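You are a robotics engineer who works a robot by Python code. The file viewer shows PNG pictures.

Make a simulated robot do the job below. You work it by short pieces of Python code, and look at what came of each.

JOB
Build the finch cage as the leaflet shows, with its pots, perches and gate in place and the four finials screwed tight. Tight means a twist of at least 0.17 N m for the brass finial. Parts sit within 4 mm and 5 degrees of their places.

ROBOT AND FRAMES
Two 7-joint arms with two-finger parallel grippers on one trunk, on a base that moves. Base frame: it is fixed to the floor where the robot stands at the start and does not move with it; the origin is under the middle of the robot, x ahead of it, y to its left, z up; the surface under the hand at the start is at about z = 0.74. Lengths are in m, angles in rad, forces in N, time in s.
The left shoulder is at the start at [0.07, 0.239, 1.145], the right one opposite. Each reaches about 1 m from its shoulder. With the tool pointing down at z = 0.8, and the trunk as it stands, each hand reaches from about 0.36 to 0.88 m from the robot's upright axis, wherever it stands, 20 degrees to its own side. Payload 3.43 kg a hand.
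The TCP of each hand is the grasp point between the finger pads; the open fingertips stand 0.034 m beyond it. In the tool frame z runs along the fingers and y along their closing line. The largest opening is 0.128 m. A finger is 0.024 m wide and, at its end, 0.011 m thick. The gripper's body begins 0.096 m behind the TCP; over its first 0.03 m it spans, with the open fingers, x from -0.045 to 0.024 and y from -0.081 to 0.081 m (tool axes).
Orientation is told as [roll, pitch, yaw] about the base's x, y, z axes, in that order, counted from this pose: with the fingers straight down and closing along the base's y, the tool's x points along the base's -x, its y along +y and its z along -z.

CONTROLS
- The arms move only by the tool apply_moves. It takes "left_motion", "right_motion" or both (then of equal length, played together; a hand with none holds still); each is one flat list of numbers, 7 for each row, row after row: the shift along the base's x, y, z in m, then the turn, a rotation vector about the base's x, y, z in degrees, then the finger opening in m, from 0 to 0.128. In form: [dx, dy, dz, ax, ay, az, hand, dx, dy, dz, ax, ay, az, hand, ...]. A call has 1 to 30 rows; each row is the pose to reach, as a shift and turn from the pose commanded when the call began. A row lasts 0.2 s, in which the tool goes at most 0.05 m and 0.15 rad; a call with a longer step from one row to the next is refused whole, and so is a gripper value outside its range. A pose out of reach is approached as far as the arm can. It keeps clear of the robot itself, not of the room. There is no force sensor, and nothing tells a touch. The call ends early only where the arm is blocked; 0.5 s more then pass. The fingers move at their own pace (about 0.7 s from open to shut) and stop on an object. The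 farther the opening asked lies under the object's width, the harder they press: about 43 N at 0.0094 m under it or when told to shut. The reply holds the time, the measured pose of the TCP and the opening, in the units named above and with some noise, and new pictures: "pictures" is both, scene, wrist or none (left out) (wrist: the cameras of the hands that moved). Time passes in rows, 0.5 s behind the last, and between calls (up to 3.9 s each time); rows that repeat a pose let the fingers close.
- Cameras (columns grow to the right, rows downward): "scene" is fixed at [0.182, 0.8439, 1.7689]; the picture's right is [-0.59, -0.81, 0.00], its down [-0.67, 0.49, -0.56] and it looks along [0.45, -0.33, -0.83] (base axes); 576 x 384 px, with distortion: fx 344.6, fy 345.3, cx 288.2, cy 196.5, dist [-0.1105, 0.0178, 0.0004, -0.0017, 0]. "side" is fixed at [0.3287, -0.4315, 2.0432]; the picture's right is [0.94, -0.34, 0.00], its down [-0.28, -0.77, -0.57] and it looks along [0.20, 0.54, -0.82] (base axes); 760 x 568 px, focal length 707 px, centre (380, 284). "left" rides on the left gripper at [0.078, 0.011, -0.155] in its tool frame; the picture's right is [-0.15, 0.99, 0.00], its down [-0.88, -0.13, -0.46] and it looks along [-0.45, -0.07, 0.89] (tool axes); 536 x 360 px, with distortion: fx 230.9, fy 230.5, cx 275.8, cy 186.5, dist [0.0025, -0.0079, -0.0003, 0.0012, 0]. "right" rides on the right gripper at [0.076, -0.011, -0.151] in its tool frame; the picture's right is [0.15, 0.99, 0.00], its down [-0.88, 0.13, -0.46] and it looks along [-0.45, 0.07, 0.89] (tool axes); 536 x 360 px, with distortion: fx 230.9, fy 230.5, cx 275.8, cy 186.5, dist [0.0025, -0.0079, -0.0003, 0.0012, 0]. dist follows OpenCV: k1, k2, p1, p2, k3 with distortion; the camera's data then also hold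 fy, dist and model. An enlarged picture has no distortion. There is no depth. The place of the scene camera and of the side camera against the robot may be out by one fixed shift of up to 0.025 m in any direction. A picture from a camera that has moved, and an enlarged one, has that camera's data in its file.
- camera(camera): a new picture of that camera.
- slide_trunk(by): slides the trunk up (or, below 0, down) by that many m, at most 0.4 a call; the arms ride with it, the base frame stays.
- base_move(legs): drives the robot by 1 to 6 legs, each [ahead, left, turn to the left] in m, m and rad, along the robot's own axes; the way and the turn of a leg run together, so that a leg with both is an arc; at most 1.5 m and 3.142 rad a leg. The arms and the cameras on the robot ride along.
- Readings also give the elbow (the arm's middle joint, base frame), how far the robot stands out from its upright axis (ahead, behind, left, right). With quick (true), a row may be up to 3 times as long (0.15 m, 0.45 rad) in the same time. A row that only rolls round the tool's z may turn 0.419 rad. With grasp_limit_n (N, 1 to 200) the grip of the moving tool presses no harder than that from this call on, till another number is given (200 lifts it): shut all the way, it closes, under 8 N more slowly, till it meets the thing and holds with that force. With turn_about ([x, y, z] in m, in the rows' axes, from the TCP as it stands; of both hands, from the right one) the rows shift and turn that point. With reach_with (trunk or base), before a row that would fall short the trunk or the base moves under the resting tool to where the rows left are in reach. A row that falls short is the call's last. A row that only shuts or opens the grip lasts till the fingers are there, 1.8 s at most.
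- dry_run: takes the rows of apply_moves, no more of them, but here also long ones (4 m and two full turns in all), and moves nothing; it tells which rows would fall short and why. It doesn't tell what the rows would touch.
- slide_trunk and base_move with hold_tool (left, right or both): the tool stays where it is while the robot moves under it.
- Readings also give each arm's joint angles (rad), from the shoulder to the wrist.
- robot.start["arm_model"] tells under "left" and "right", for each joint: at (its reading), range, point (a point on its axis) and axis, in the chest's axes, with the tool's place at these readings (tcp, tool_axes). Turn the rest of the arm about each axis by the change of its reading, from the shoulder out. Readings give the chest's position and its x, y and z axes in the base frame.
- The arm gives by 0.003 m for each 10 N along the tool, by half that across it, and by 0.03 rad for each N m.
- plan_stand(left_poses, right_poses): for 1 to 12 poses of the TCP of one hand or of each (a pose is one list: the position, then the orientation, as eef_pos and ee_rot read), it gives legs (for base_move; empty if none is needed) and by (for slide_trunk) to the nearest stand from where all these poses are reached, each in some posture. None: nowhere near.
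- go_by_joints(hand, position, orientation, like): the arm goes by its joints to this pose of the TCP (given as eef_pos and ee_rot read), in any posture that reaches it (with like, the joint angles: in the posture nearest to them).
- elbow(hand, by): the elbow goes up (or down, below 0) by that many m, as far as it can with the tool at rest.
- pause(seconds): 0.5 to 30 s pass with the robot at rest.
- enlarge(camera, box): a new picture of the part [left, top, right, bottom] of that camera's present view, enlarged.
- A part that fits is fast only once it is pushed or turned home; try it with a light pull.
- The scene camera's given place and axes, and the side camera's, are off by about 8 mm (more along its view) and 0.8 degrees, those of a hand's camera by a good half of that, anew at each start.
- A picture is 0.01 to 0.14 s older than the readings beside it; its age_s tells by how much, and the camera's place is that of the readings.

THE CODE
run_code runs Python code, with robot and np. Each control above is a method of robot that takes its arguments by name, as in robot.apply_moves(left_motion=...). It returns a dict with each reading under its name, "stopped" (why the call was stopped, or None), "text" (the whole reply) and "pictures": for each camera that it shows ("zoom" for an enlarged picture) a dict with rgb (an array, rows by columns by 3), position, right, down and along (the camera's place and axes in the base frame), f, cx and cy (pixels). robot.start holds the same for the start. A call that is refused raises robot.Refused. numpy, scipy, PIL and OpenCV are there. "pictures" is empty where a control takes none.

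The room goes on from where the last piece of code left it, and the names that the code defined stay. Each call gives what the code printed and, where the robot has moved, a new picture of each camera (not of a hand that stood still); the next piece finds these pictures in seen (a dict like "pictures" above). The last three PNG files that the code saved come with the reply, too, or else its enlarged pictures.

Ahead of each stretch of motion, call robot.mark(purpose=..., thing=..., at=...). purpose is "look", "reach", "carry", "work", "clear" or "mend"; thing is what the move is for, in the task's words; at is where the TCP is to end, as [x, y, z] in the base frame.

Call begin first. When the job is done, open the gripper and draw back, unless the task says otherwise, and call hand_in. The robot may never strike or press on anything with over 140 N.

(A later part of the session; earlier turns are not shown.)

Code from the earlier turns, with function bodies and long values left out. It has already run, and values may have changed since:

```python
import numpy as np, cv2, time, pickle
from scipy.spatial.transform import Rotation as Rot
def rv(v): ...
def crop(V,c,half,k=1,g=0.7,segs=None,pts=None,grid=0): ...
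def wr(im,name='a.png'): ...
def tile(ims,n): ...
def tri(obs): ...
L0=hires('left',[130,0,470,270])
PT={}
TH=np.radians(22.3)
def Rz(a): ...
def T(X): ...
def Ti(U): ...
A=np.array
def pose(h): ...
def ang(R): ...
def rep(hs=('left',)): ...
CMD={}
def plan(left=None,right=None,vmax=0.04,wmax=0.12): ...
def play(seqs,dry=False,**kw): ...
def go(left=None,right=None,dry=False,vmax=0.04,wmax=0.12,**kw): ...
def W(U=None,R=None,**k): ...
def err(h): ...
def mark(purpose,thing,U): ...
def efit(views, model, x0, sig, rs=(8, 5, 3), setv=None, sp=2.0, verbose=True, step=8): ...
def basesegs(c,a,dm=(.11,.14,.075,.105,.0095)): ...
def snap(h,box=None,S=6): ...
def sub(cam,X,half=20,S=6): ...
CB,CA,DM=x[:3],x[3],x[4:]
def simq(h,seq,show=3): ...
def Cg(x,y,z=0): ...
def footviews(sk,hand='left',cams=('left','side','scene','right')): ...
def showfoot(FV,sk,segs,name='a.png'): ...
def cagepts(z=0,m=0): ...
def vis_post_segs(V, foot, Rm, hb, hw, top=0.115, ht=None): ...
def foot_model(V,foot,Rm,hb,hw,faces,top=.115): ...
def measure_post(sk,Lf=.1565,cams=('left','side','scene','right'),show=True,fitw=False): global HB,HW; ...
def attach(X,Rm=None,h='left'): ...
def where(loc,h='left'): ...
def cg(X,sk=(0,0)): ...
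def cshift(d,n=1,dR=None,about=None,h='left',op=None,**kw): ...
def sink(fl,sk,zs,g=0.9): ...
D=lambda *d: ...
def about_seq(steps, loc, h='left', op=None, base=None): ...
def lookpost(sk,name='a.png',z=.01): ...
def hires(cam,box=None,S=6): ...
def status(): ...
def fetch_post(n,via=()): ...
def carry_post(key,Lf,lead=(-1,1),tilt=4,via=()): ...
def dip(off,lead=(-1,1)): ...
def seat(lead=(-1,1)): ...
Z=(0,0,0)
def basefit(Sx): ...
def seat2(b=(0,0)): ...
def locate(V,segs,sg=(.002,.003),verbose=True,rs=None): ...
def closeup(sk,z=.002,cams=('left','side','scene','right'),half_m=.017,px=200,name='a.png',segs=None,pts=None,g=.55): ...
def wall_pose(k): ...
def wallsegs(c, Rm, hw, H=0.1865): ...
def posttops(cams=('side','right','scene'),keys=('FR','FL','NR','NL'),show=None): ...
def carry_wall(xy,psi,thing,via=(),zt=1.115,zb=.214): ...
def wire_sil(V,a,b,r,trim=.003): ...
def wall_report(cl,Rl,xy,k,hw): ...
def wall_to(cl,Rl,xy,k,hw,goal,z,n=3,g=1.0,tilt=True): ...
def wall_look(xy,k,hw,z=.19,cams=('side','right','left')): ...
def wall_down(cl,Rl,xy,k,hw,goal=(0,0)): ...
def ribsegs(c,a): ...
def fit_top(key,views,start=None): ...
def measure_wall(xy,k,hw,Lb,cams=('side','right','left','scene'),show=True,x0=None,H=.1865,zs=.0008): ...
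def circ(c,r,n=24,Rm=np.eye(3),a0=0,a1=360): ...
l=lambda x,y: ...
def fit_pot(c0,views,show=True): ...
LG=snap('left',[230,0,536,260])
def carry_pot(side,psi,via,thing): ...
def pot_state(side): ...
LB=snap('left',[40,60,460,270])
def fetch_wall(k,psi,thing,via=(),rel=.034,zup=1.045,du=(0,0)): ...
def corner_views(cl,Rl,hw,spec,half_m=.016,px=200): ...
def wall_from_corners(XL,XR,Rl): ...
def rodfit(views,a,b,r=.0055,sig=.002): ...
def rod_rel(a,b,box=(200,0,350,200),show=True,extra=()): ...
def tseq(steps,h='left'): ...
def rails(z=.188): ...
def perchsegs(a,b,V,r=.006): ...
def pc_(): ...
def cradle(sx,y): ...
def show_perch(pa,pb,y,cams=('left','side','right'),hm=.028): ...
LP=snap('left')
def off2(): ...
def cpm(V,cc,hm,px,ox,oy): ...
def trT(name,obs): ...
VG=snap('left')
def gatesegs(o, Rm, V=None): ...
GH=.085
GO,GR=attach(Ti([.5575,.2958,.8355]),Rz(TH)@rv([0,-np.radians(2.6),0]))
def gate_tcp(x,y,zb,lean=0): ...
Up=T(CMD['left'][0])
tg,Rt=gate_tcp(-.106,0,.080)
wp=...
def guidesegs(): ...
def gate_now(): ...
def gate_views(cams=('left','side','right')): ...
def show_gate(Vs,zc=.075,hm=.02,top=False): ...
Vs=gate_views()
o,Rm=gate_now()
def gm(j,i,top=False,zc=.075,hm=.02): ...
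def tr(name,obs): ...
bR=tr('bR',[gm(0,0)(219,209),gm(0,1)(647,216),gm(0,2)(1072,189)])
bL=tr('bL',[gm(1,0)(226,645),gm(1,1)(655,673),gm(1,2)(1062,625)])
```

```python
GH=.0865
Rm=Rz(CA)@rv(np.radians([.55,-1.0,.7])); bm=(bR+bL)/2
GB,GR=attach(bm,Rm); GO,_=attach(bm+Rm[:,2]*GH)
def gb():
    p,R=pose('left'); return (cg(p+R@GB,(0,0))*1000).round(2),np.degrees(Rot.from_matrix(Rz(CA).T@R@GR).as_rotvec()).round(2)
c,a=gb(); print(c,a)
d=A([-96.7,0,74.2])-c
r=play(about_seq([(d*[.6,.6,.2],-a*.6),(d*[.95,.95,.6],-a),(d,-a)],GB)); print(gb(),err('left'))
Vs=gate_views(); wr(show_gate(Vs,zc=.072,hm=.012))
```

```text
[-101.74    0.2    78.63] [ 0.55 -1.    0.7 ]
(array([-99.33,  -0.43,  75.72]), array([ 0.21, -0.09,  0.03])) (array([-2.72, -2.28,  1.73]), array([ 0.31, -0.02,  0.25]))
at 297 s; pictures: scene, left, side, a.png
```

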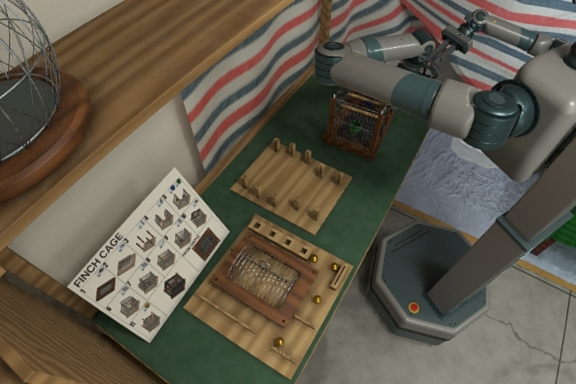

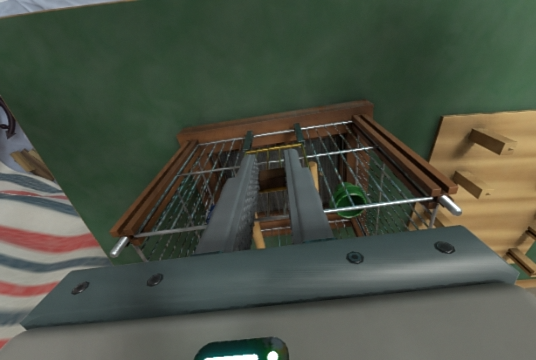

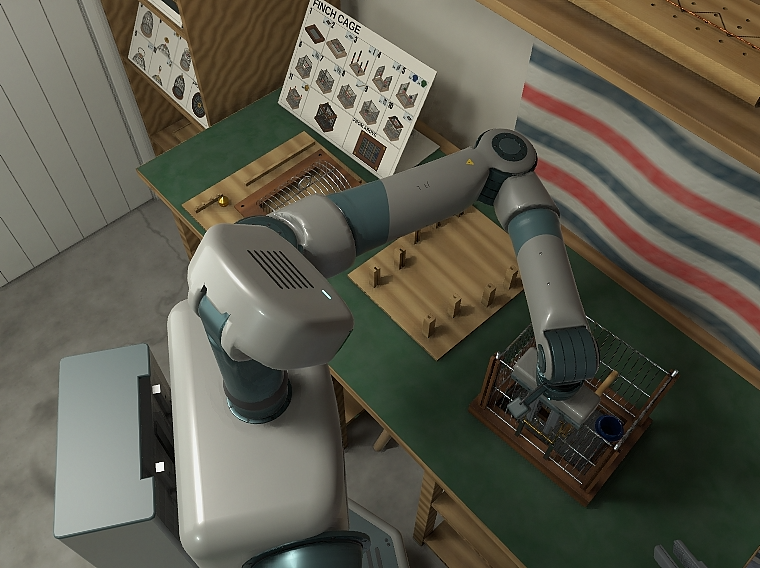

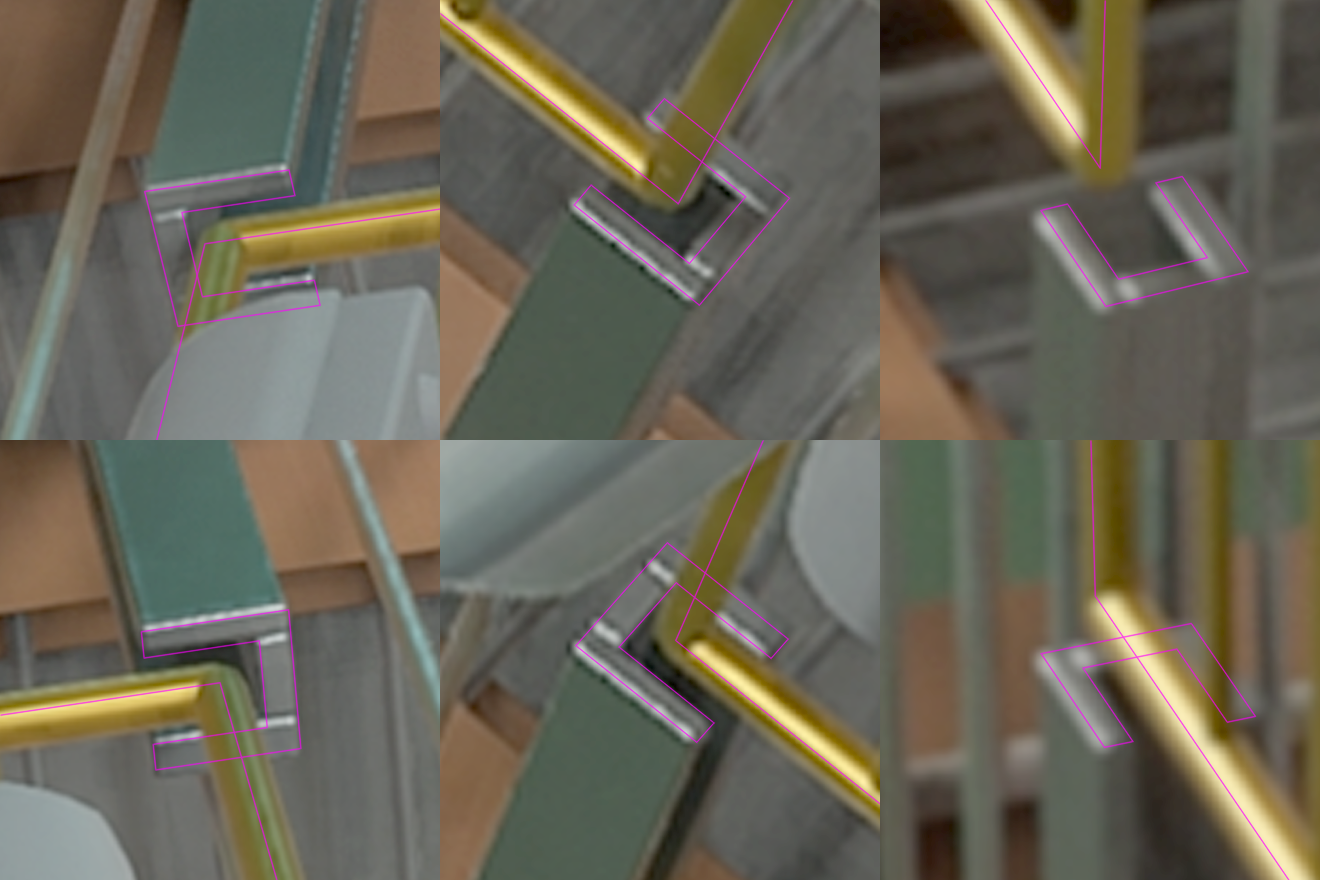

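```python
p,R=pose('left'); GB=GB+R.T@Rz(CA)@A([.0005,.0004,-.0003]); GO=GO+R.T@Rz(CA)@A([.0005,.0004,-.0003])
c,a=gb(); print(c)
r=play(about_seq([((1.3,0,-.8),Z),((2.0,0,-2.2),Z)],GB)); print(gb(),err('left'))
Vs=gate_views(); wr(show_gate(Vs,zc=.072,hm=.012))
```

```text
[-98.83  -0.03  75.42]
(array([-97.09,  -0.8 ,  72.72]), array([ 0.21, -0.09,  0.03])) (array([-2.92, -3.07,  1.23]), array([ 0.31, -0.02,  0.25]))
at 297 s; pictures: scene, side, a.png
```

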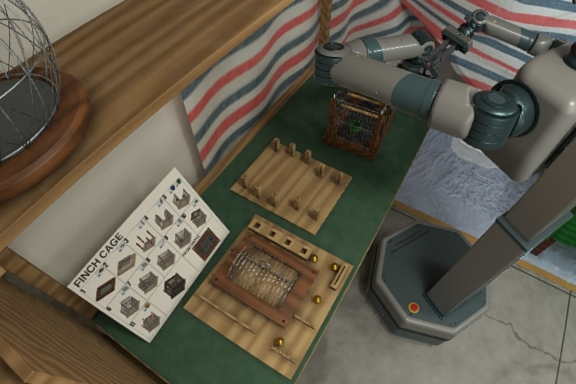

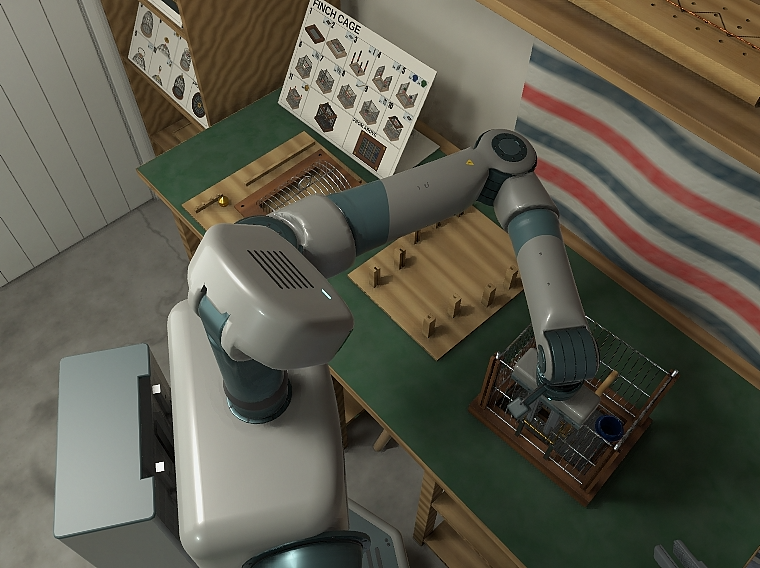

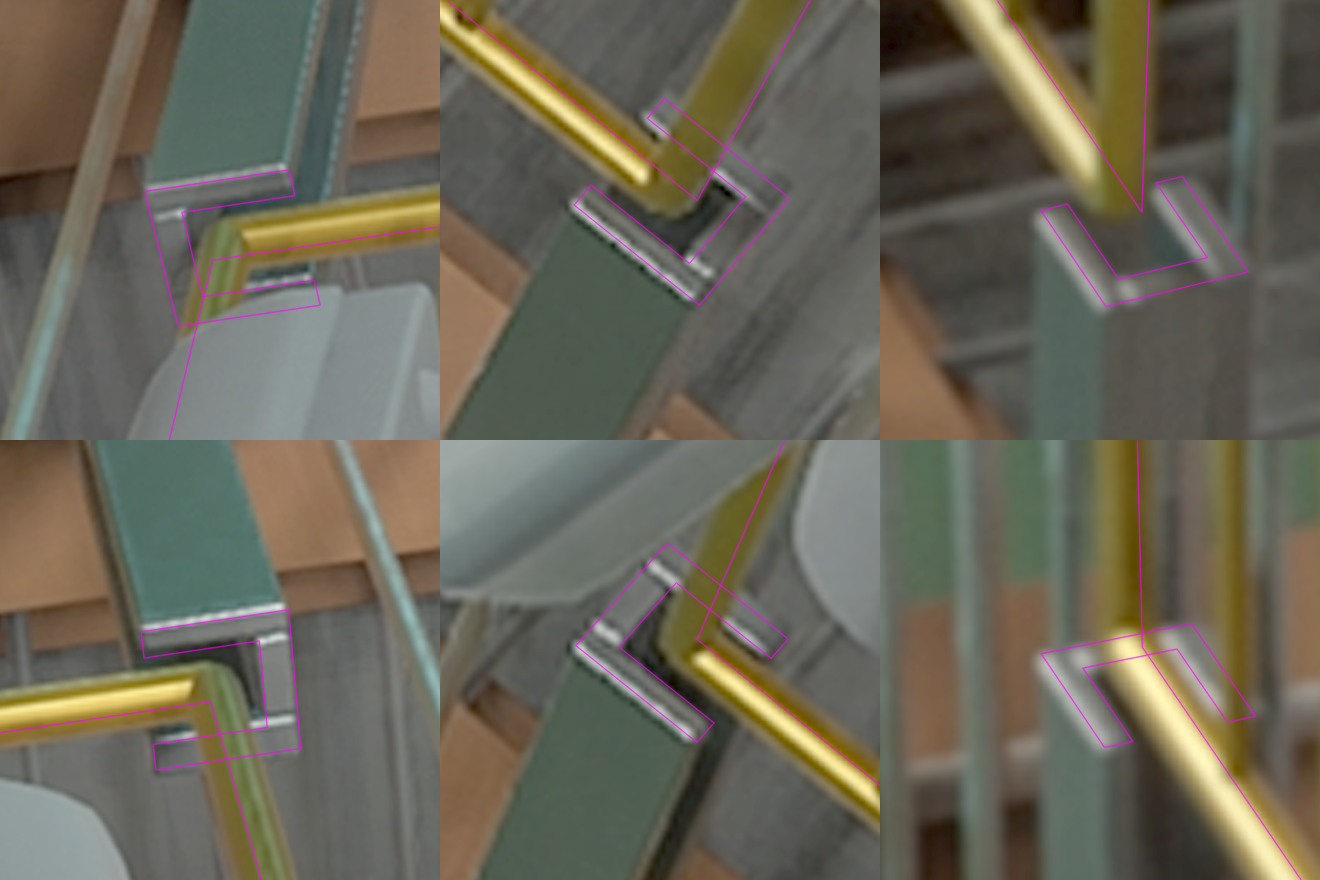

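```python
o,Rm=gate_now(); g_=lambda j,i:gm(j,i,False,.072,.012)
bR=tr('bR',[g_(0,0)(229,236),g_(0,1)(672,190),g_(0,2)(1122,190)])
bL=tr('bL',[g_(1,0)(215,686),g_(1,1)(684,648),g_(1,2)(1122,640)])
wr(show_gate(Vs,top=True),'b.png')
```

```text
bR [-97.9 -32.6  73.1] [0.5, 0.17, 0.33]
bL [-98.1  32.4  73.2] [0.09, 0.11, 0.05]
at 297 s; pictures: b.png
```

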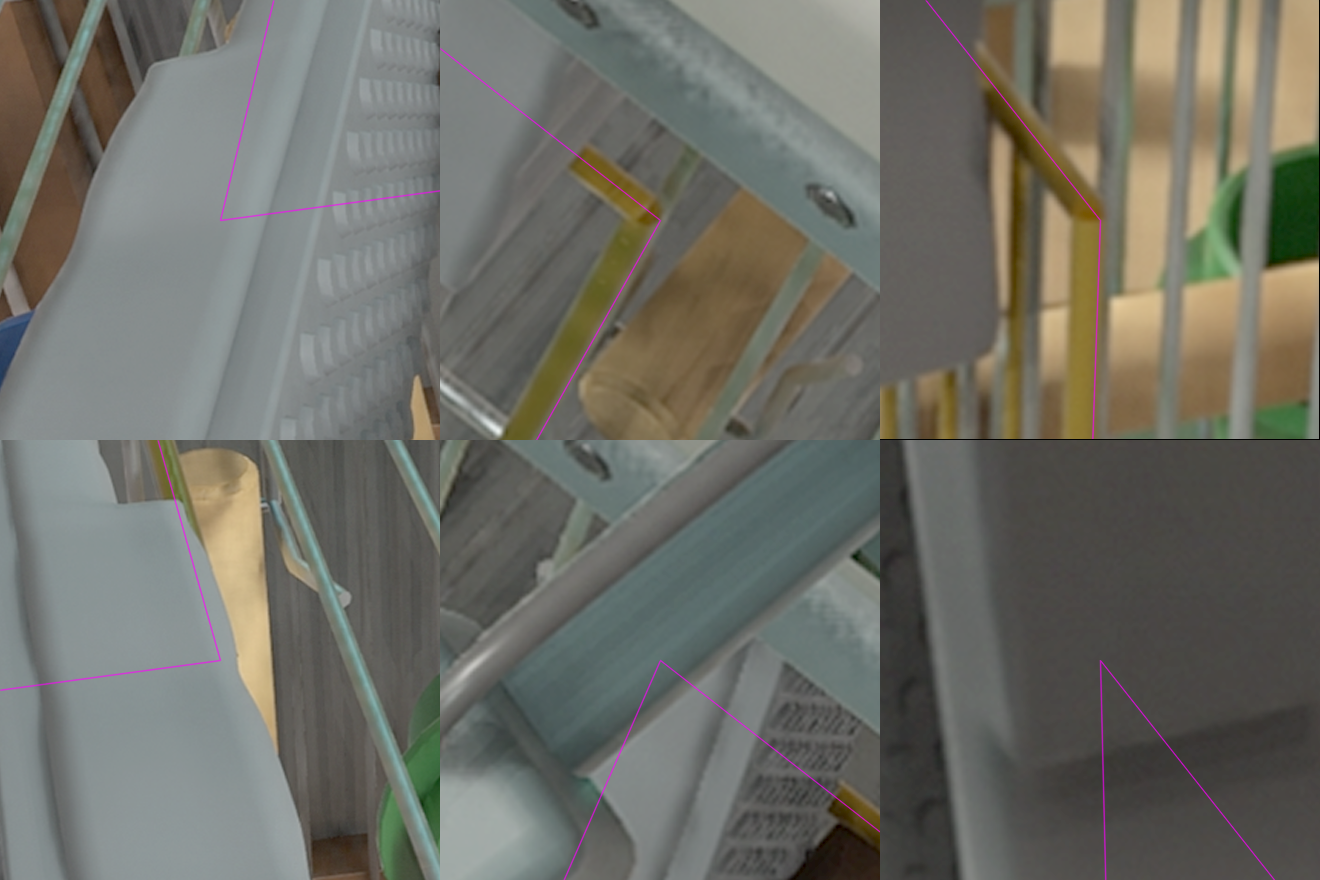

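```python
Rm=Rz(CA)@rv(np.radians([.1,-.1,.15])); bm=(bR+bL)/2; GB,GR=attach(bm,Rm); GO,_=attach(bm+Rm[:,2]*GH)
r=play(about_seq([((1.0,0,-.4),Z),((1.5,0,-1.0),Z)],GB)); print(gb(),err('left'))
Vs=gate_views(); wr(show_gate(Vs,zc=.072,hm=.012))
```

```text
(array([-96.8 ,   2.32,  71.66]), array([ 0.1 , -0.1 ,  0.15])) (array([-3.39, -0.69,  0.73]), array([ 0.31, -0.02,  0.25]))
at 298 s; pictures: scene, side, a.png
```

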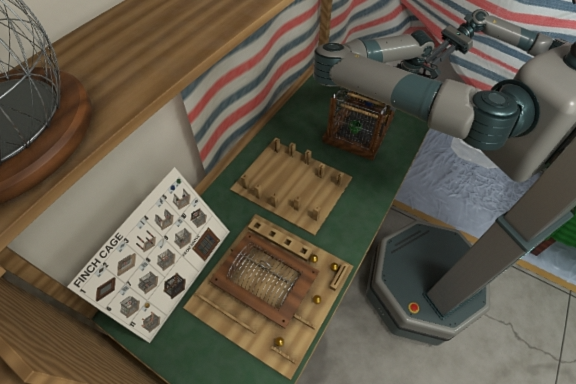

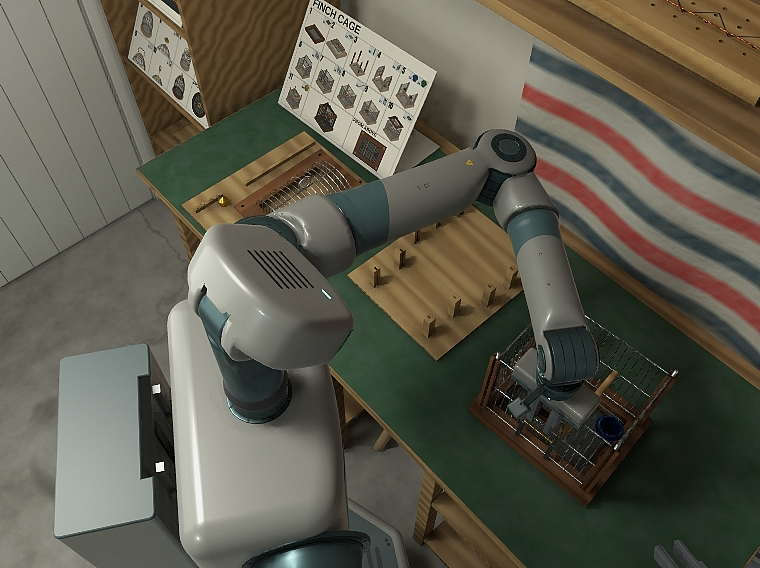

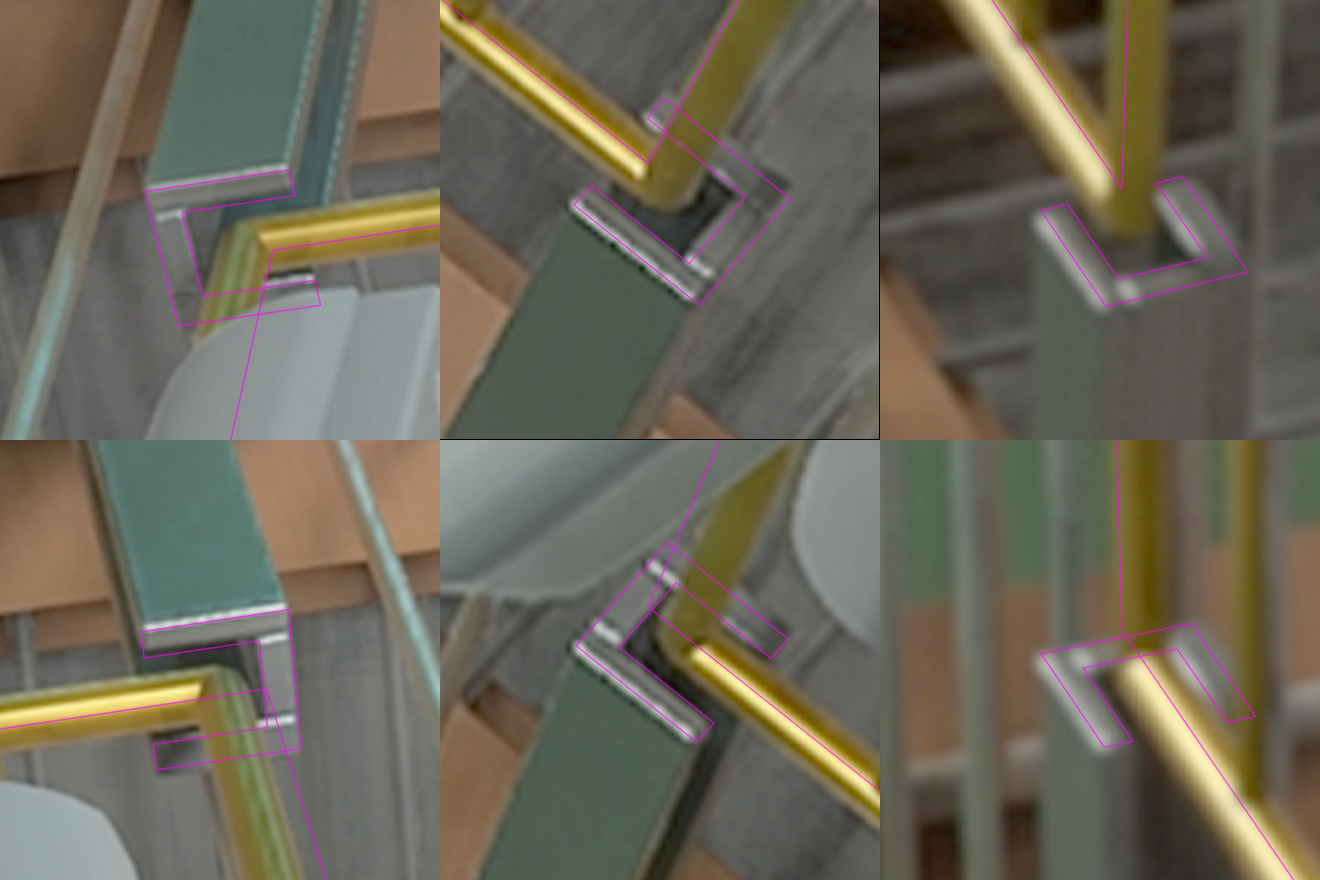

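```python
p,R=pose('left'); dd=R.T@Rz(CA)@A([-.0002,-.0015,0]); GB=GB+dd; GO=GO+dd
r=play(about_seq([((.1,0,-2),Z),((.1,0,-5),Z),((.1,0,-9),Z)],GB)); print(gb(),err('left'))
Vs=gate_views(); wr(show_gate(Vs,zc=.070,hm=.016))
```

```text
(array([-96.2 ,   0.07,  63.66]), array([ 0.16, -0.1 ,  0.16])) (array([-2.62, -1.49,  1.73]), array([ 0.37, -0.02,  0.25]))
at 299 s; pictures: scene, left, side, a.png
```

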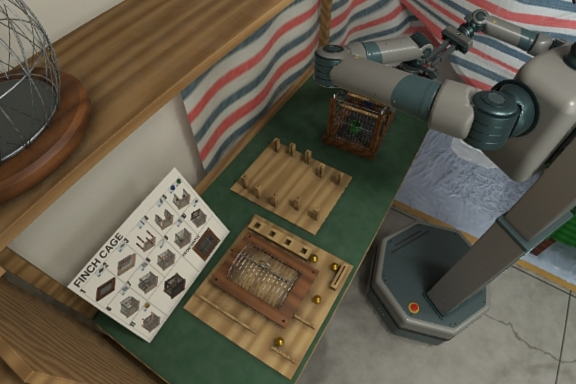

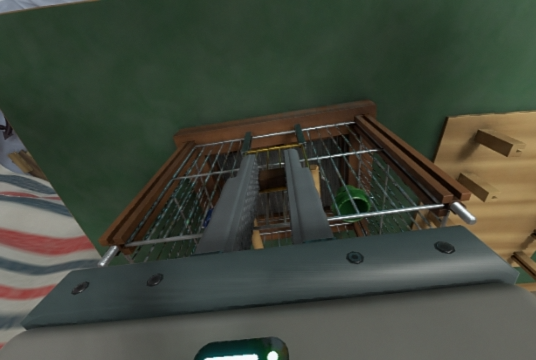

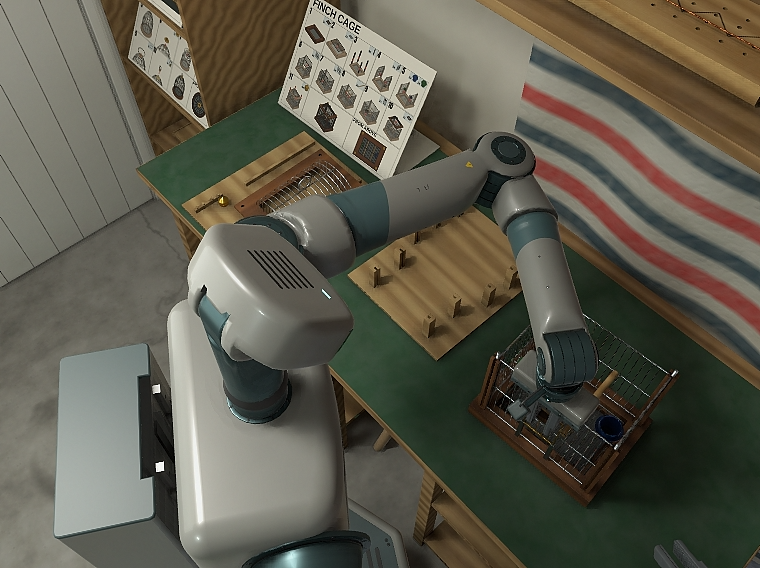

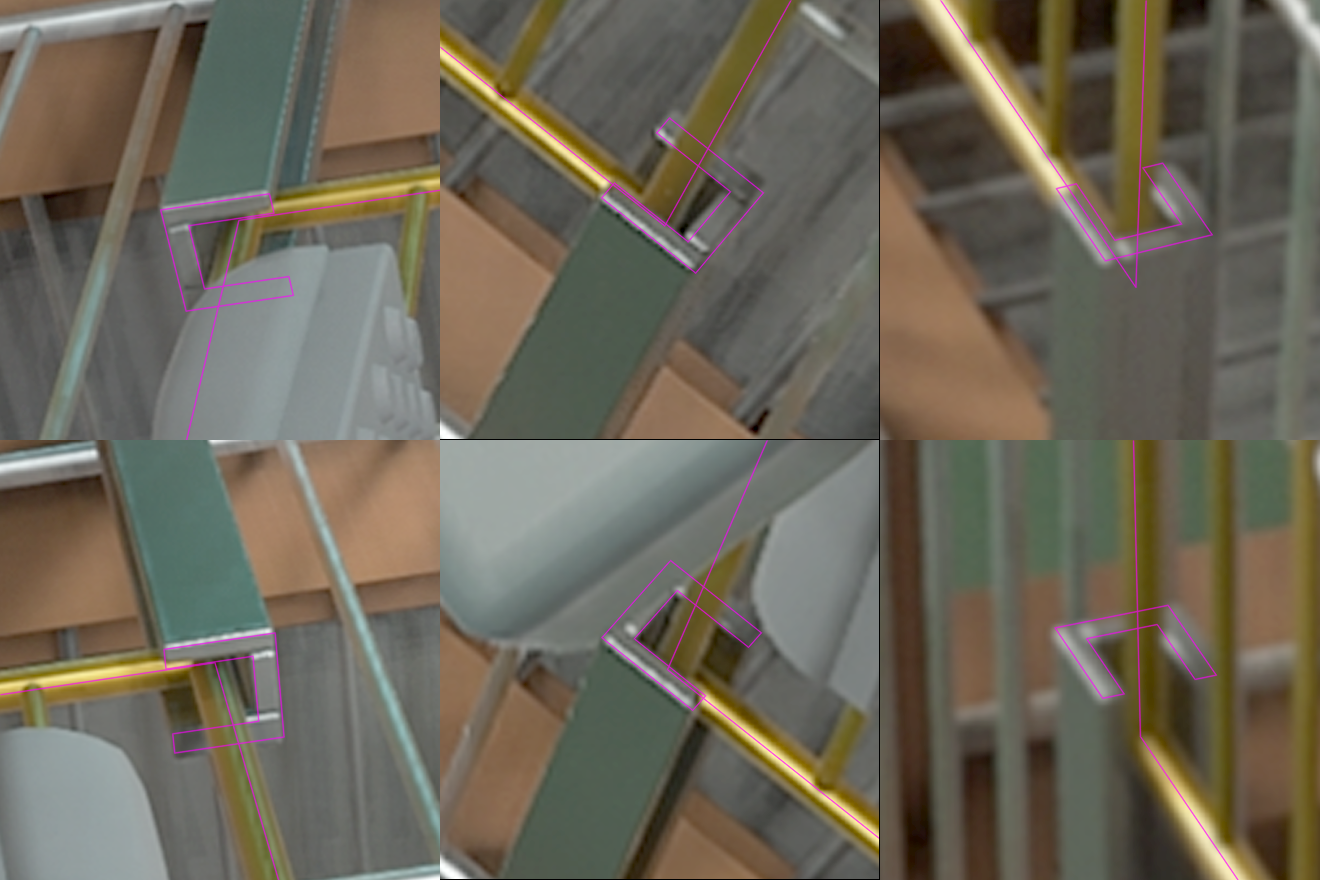

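```python
r=play(about_seq([((0,0,-s),Z) for s in (6,16,26,34)],GB)); c,a=gb(); e=err('left'); print(c,a,e)
if e[0][2]<3.2:
    d=c[2]-7
    r=play(about_seq([((0,0,-d*s),Z) for s in (.3,.7,1)],GB)); c,a=gb(); e=err('left'); print(c,a,e)
    if e[0][2]<3.2:
        d=c[2]-0.3
        r=play(about_seq([((0,0,-d*s),Z) for s in (.5,1)],GB)); c,a=gb(); e=err('left'); print(c,a,e)
Vs=gate_views(); wr(show_gate(Vs,zc=.004,hm=.02)); wr(show_gate(Vs,zc=.08,hm=.025),'b.png')
```

```text
[-94.65  -0.27  27.75] [-0.01 -0.04  0.2 ] (array([-0.97, -1.41, -0.17]), array([0.2 , 0.02, 0.29]))
[-96.38   2.51   8.85] [-0.01 -0.04  0.2 ] (array([-2.91,  1.23,  1.68]), array([0.2 , 0.02, 0.29]))
[-97.38   2.11   2.68] [-0.01 -0.16  0.2 ] (array([-4.09,  0.74,  4.03]), array([ 0.2 , -0.09,  0.29]))
at 302 s; pictures: scene, left, side, a.png, b.png
```

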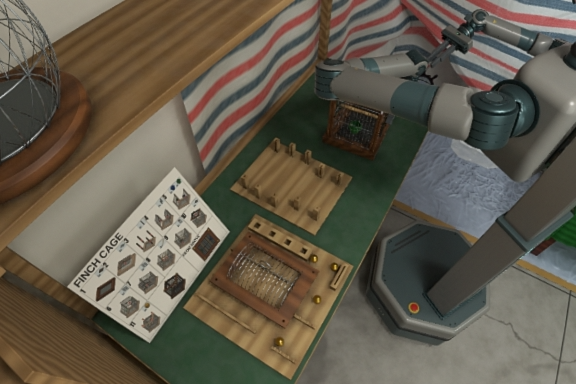

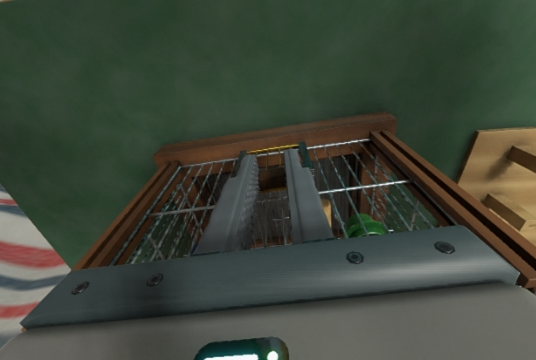

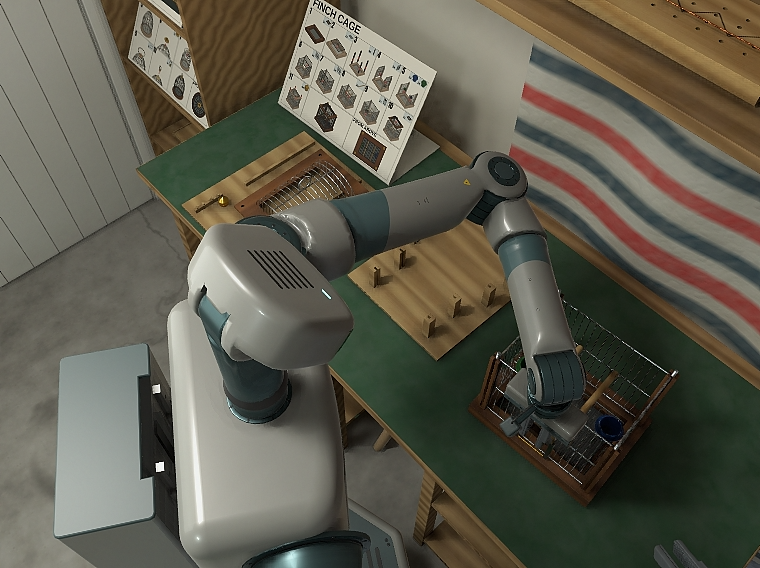

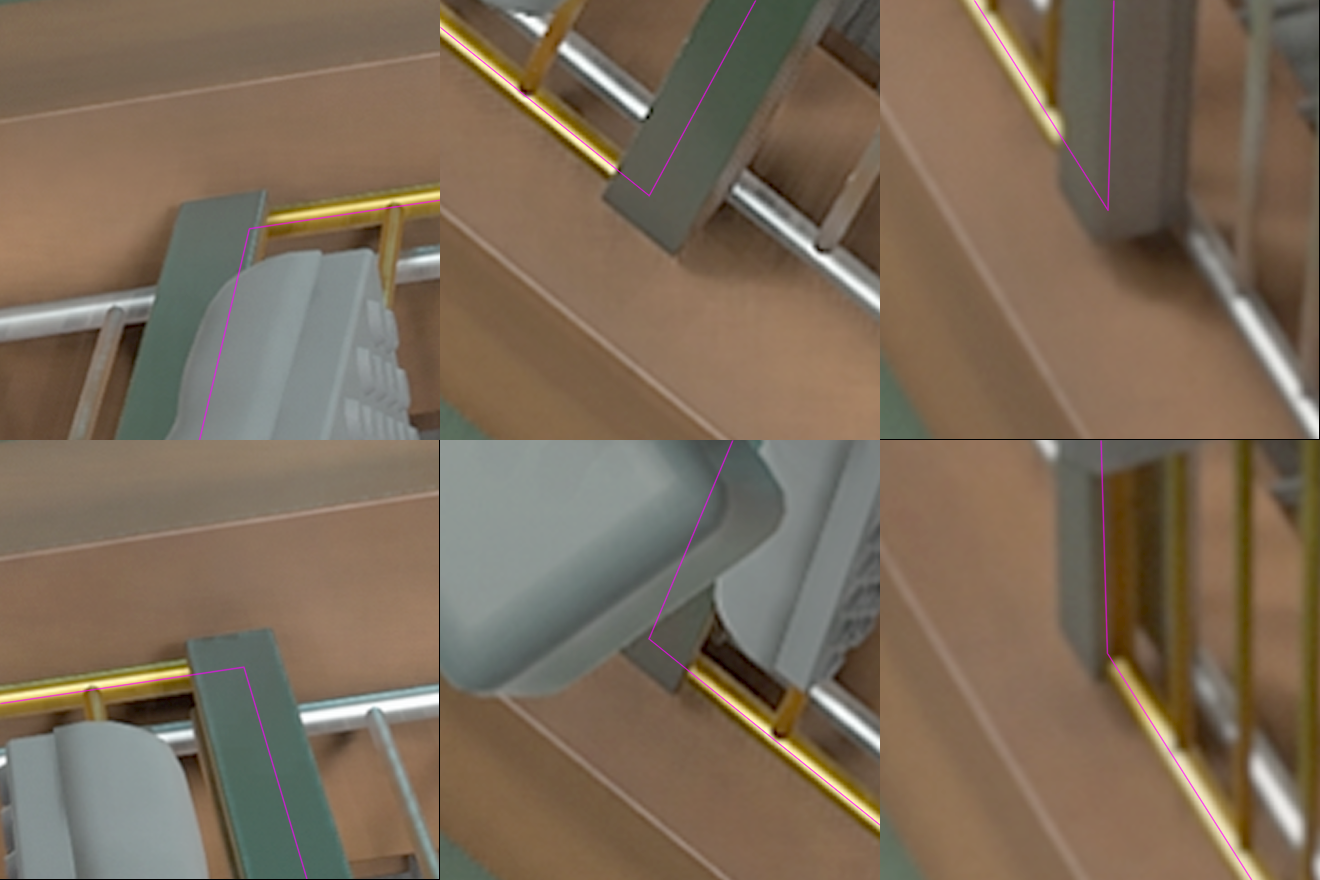

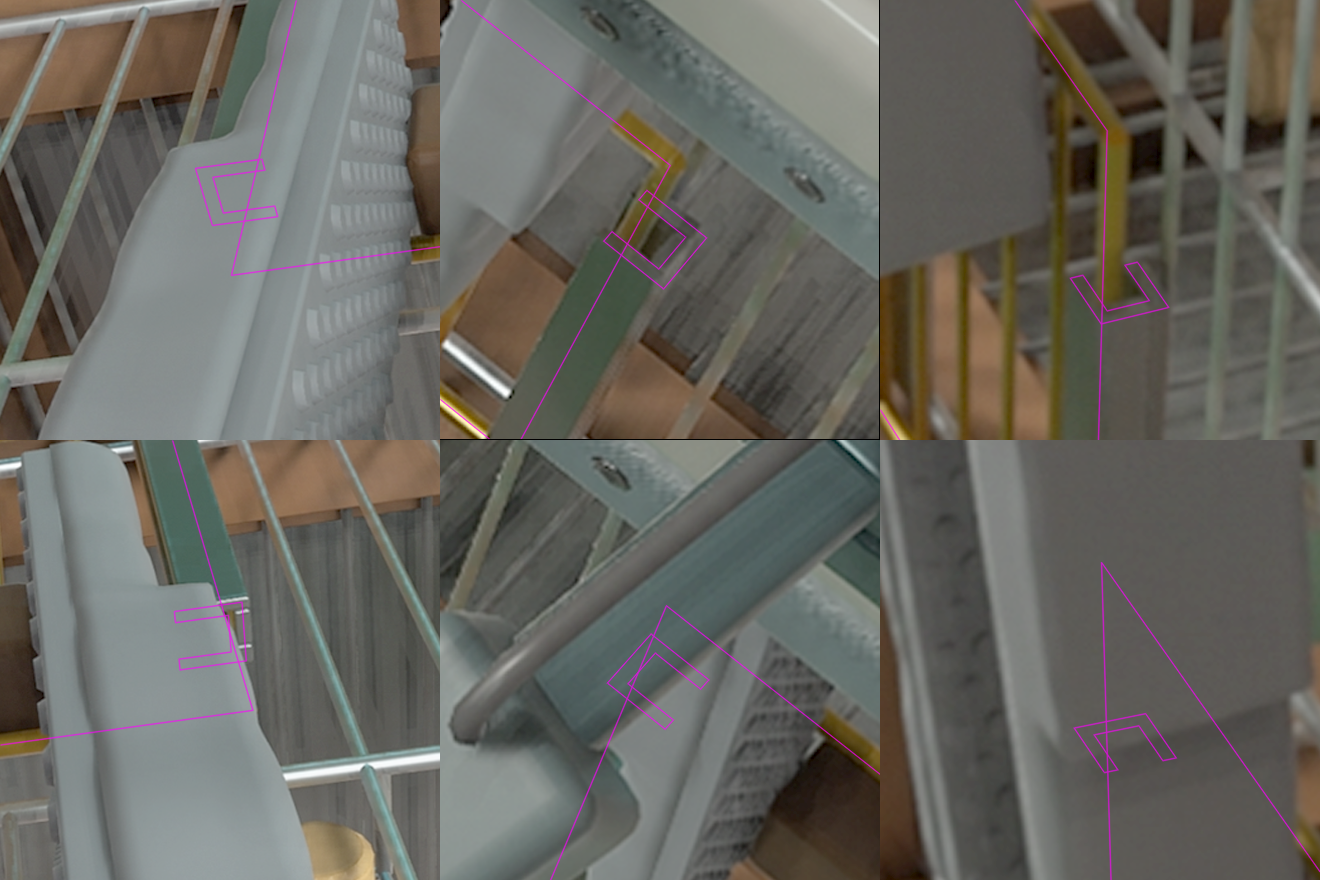

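```python
RC=Ti([.755,.414,.841]); roofpts=[Ti([u,v,z]) for u in(.61,.9) for v in (.30,.54) for z in (.75,.86)]
SR=sub('side',roofpts,6); CR=sub('scene',roofpts,6)
ims=[]
for V in (SR,CR,LP,LG,LB,L0):
    k=np.linalg.norm(RC-V.pose()[0])/V.f; half=.032/k
    ims.append(crop(V,V.proj(RC)[0],half,220/half,g=.6))
wr(tile(ims,3))
c=SR.proj(Ti([.755,.42,.79]))[0]; wr(crop(SR,c,(560,460),1.2),'b.png')
c=CR.proj(Ti([.755,.42,.79]))[0]; wr(crop(CR,c,(380,340),1.7),'c.png')
```

```text
at 302 s; pictures: a.png, b.png, c.png
```

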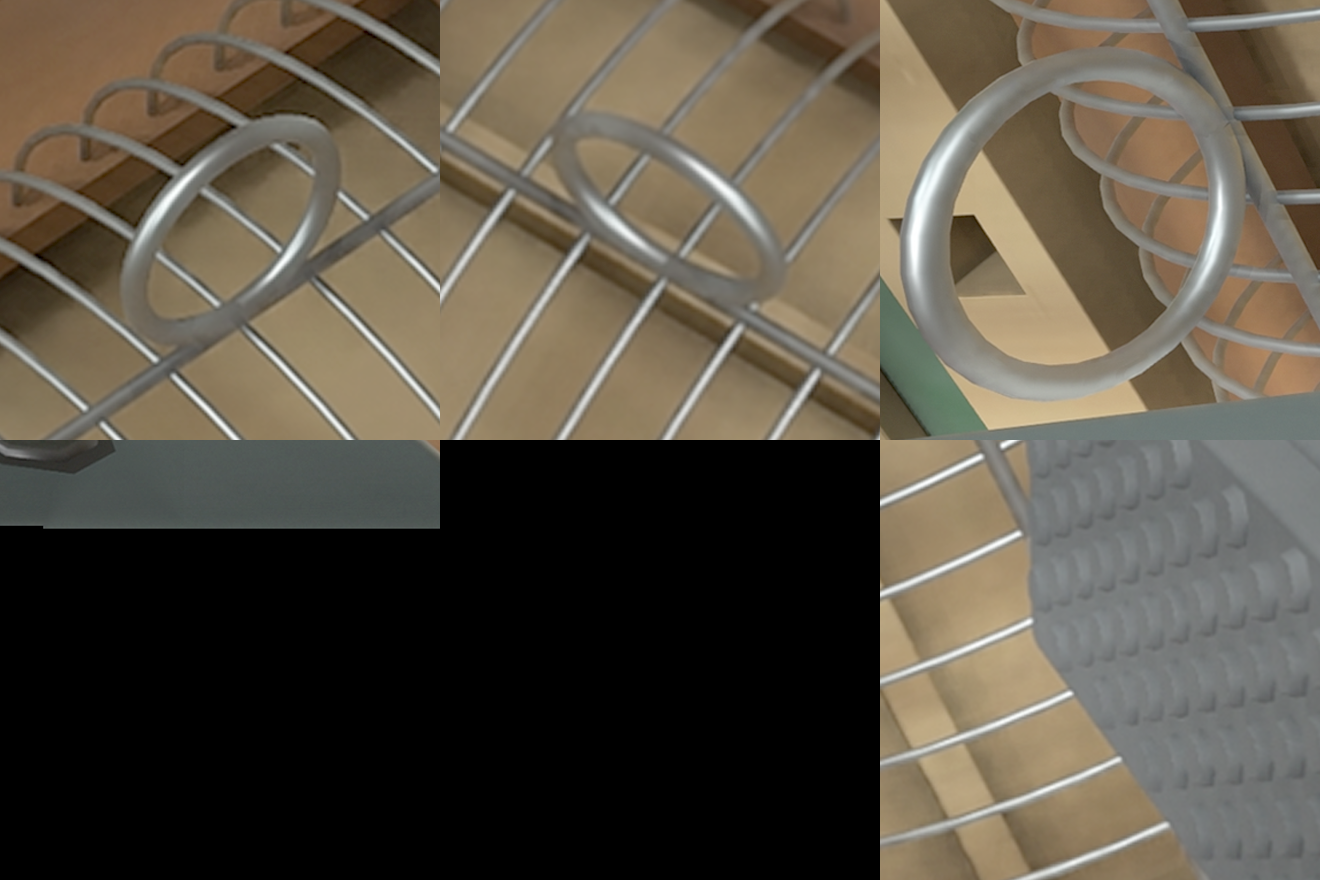

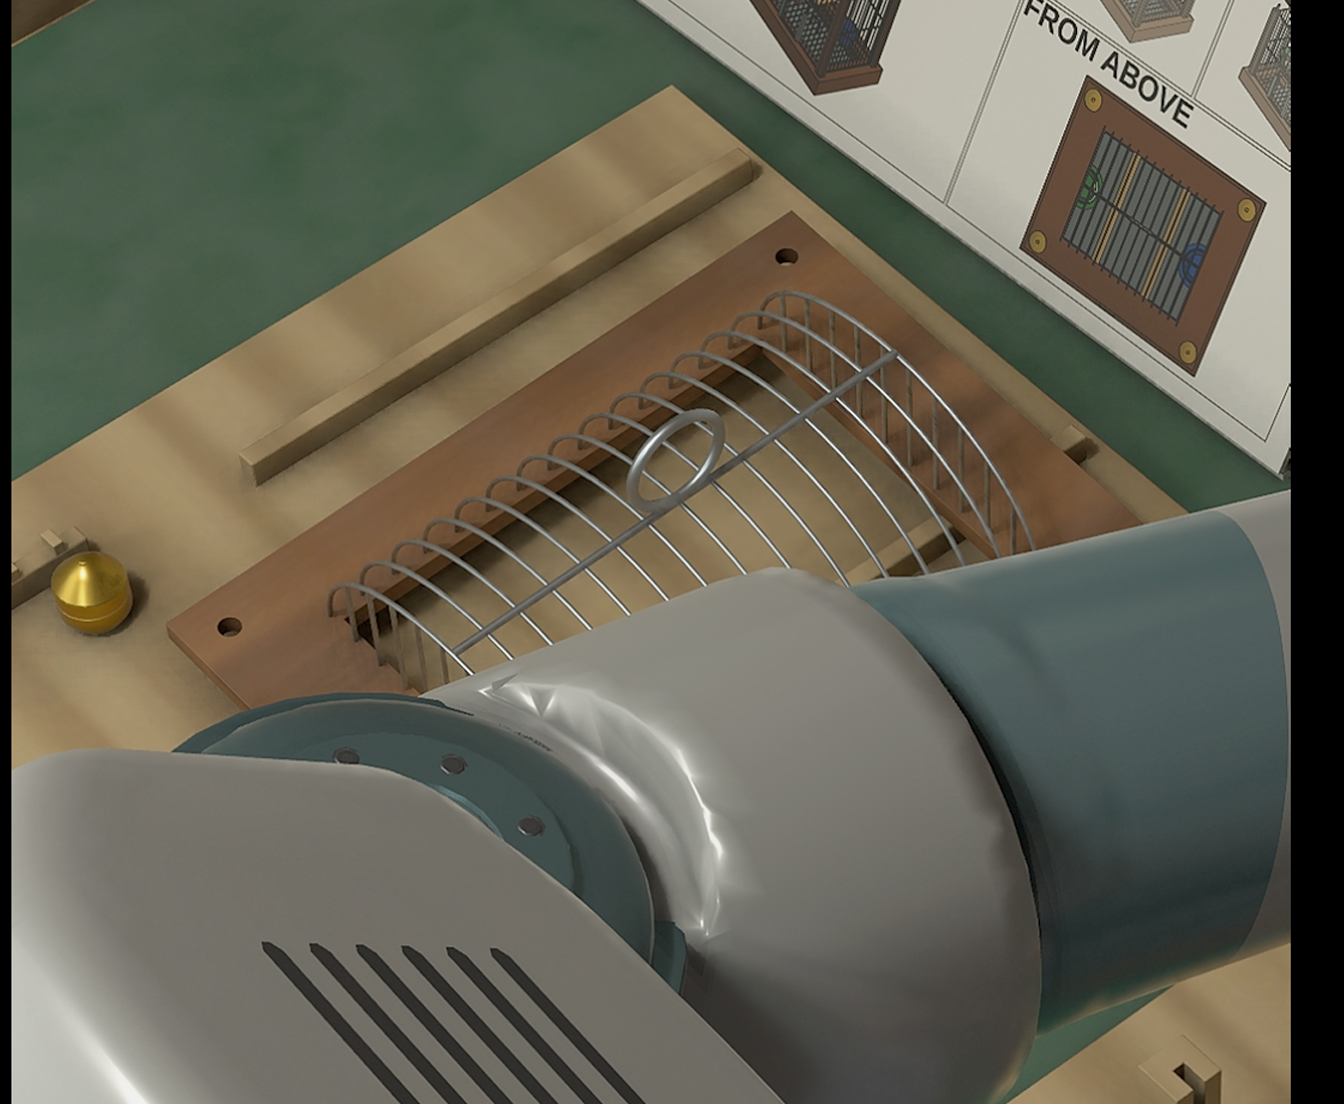

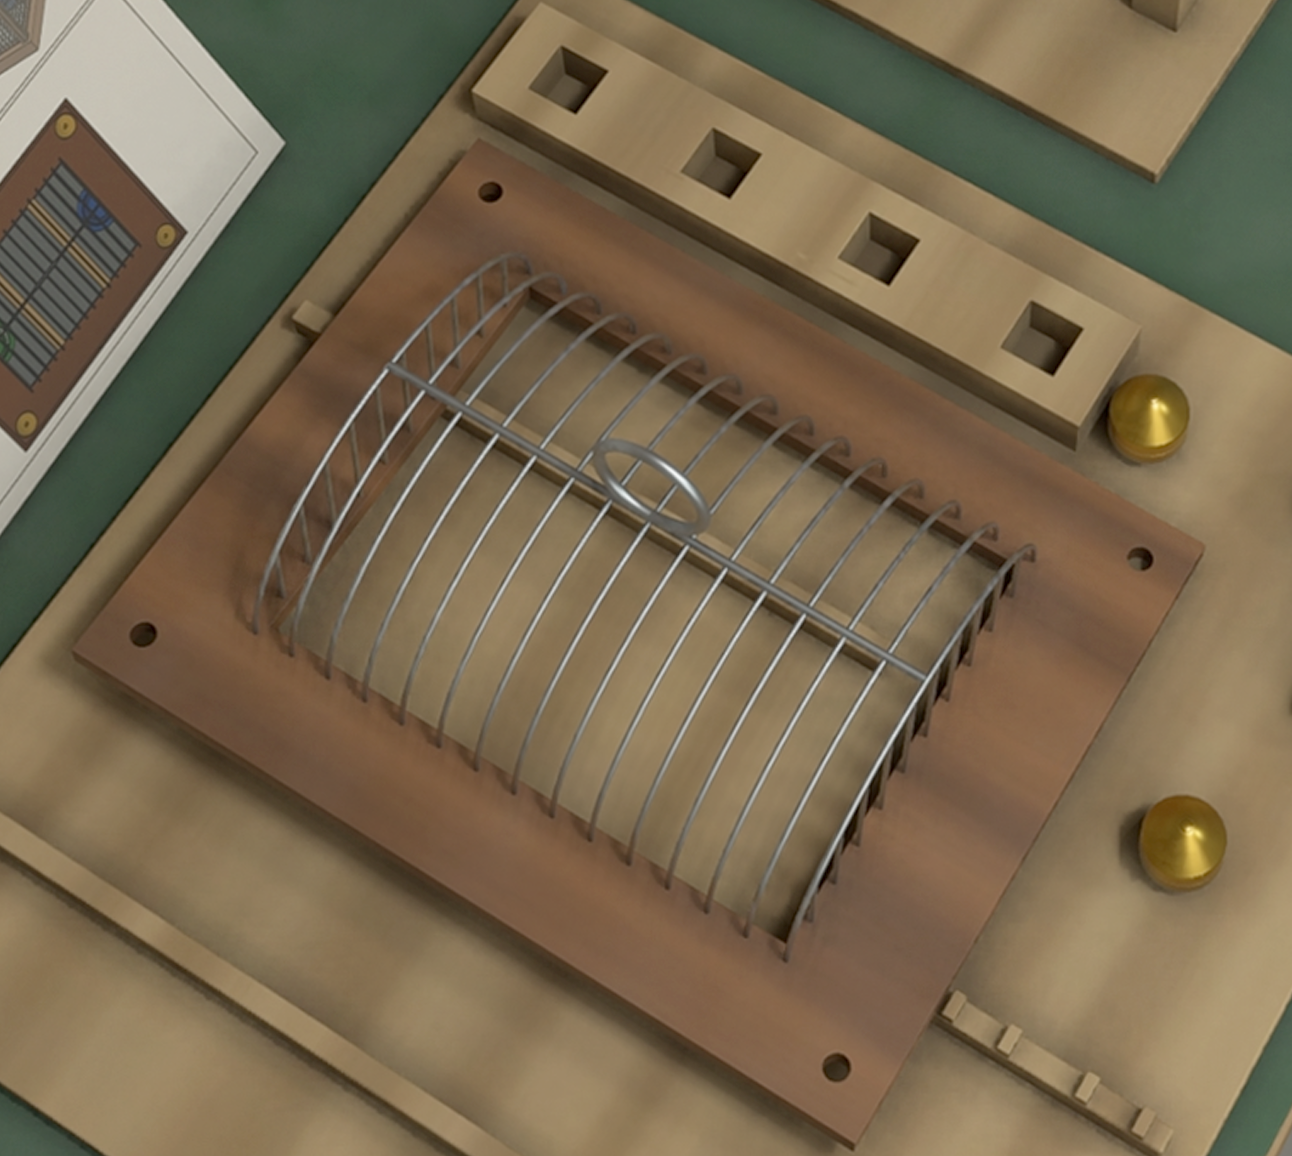

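```python
H4=A([PT[k] for k in ('h1','h2','h3','h4')]); print([T(h) for h in H4])
ex=(H4[2]+H4[3]-H4[0]-H4[1]); ex/=np.linalg.norm(ex); ey=(H4[0]+H4[2]-H4[1]-H4[3]); ey-=ex*(ex@ey); ey/=np.linalg.norm(ey); RR0=np.stack([ex,ey,np.cross(ex,ey)],1); RO0=H4.mean(0)
RD=dict(a=.135,b=.105,hr=.004,t=.007,hx=.12,hy=.09)
def ringpts(c,Rm,r,n=24,ax=(0,1)):
    return [c+r*(Rm[:,ax[0]]*np.cos(s)+Rm[:,ax[1]]*np.sin(s)) for s in np.linspace(0,2*np.pi,n+1)]
def roofsegs(o,Rm,d=RD,holes=True,outline=True):
    s=[]
    if outline:
        P=[o+Rm@A([sx*d['a'],sy*d['b'],0]) for sx,sy in((1,1),(-1,1),(-1,-1),(1,-1),(1,1))]; s+=list(zip(P[:-1],P[1:]))
    if holes:
        for sx in(1,-1):
            for sy in(1,-1):
                P=ringpts(o+Rm@A([sx*d['hx'],sy*d['hy'],0]),Rm,d['hr'],8); s+=list(zip(P[:-1],P[1:]))
    return s
def mdl(x,V): return roofsegs(RO0+x[:3],rv(x[3:6])@RR0,dict(RD,a=RD['a']+x[6],b=RD['b']+x[7],hr=RD['hr']+x[8]))
x,sd=efit([CR,SR,LP,VG],mdl,np.zeros(9),[.002]*3+[.01]*3+[.002,.002,.0007],rs=(10,6,4)); print(x.round(4))
RO,RR=RO0+x[:3],rv(x[3:6])@RR0; RD=dict(RD,a=RD['a']+x[6],b=RD['b']+x[7],hr=RD['hr']+x[8]); print(T(RO),np.degrees(Rot.from_matrix(Rz(TH).T@RR).as_euler('xyz')),RD)
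def torus_sil(V,c,Rm,R_,r_,n=24):
    pc=V.pose()[0]; s=[]
    for sg in (1,-1):
        P=[]
        for a in np.linspace(0,2*np.pi,n+1):
            q=c+R_*(Rm[:,0]*np.cos(a)+Rm[:,2]*np.sin(a)); t=-Rm[:,0]*np.sin(a)+Rm[:,2]*np.cos(a); nn=np.cross(t,q-pc); P.append(q+sg*r_*nn/np.linalg.norm(nn))
        s+=list(zip(P[:-1],P[1:]))
    return s
c0=RO+RR@A([0,0,.073]); print(T(c0))
def mdl(x,V): return torus_sil(V,c0+RR@x[:3],RR,x[3],x[4])
x,sd=efit([CR,SR,LP],mdl,[0,0,0,.021,.0024],[.002]*3+[.002,.0005],rs=(14,8,5,3)); print(x.round(4)); RGL=A([0,0,.073])+x[:3]; RGR,RGr=x[3],x[4]; print(T(RO+RR@RGL))
ims=[]
for V in (SR,CR,LP):
    k=np.linalg.norm(RC-V.pose()[0])/V.f; half=.032/k
    ims.append(crop(V,V.proj(RC)[0],half,220/half,g=.6,segs=mdl(x,V)))
for V in (SR,CR,LP):
    cc=H4[0]; k=np.linalg.norm(cc-V.pose()[0])/V.f; half=.025/k
    ims.append(crop(V,V.proj(cc)[0],half,220/half,g=.6,segs=roofsegs(RO,RR,RD)))
wr(tile(ims,3))
```

```text
[array([0.6356, 0.5079, 0.7716]), array([0.6383, 0.3286, 0.7576]), array([0.8753, 0.5111, 0.7778]), array([0.878 , 0.3317, 0.7642])]
  efit n,med|e|,inl: [('scene', 283, 0.6, 0.7), ('side', 174, 0.23, 0.87), ('left', 242, 0.63, 0.69), ('left', 167, 1.05, 0.49)]
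[ 0.001  -0.0021 -0.0007 -0.0008 -0.0026 -0.001   0.0001  0.0002  0.0001]
[0.7569 0.4176 0.7671] [ 4.2992 -1.6539  0.6915] {'a': np.float64(0.1350720495350606), 'b': np.float64(0.10519654808160916), 'hr': np.float64(0.004081635753923735), 't': 0.007, 'hx': 0.12, 'hy': 0.09}
[0.7549 0.4121 0.8399]
  efit n,med|e|,inl: [('scene', 92, 1.11, 0.42), ('side', 72, 1.49, 0.35), ('left', 131, 1.0, 0.5)]
[-0.0003  0.0011  0.0006  0.0212  0.0016]
[0.7546 0.4131 0.8406]
at 302 s; pictures: a.png
```

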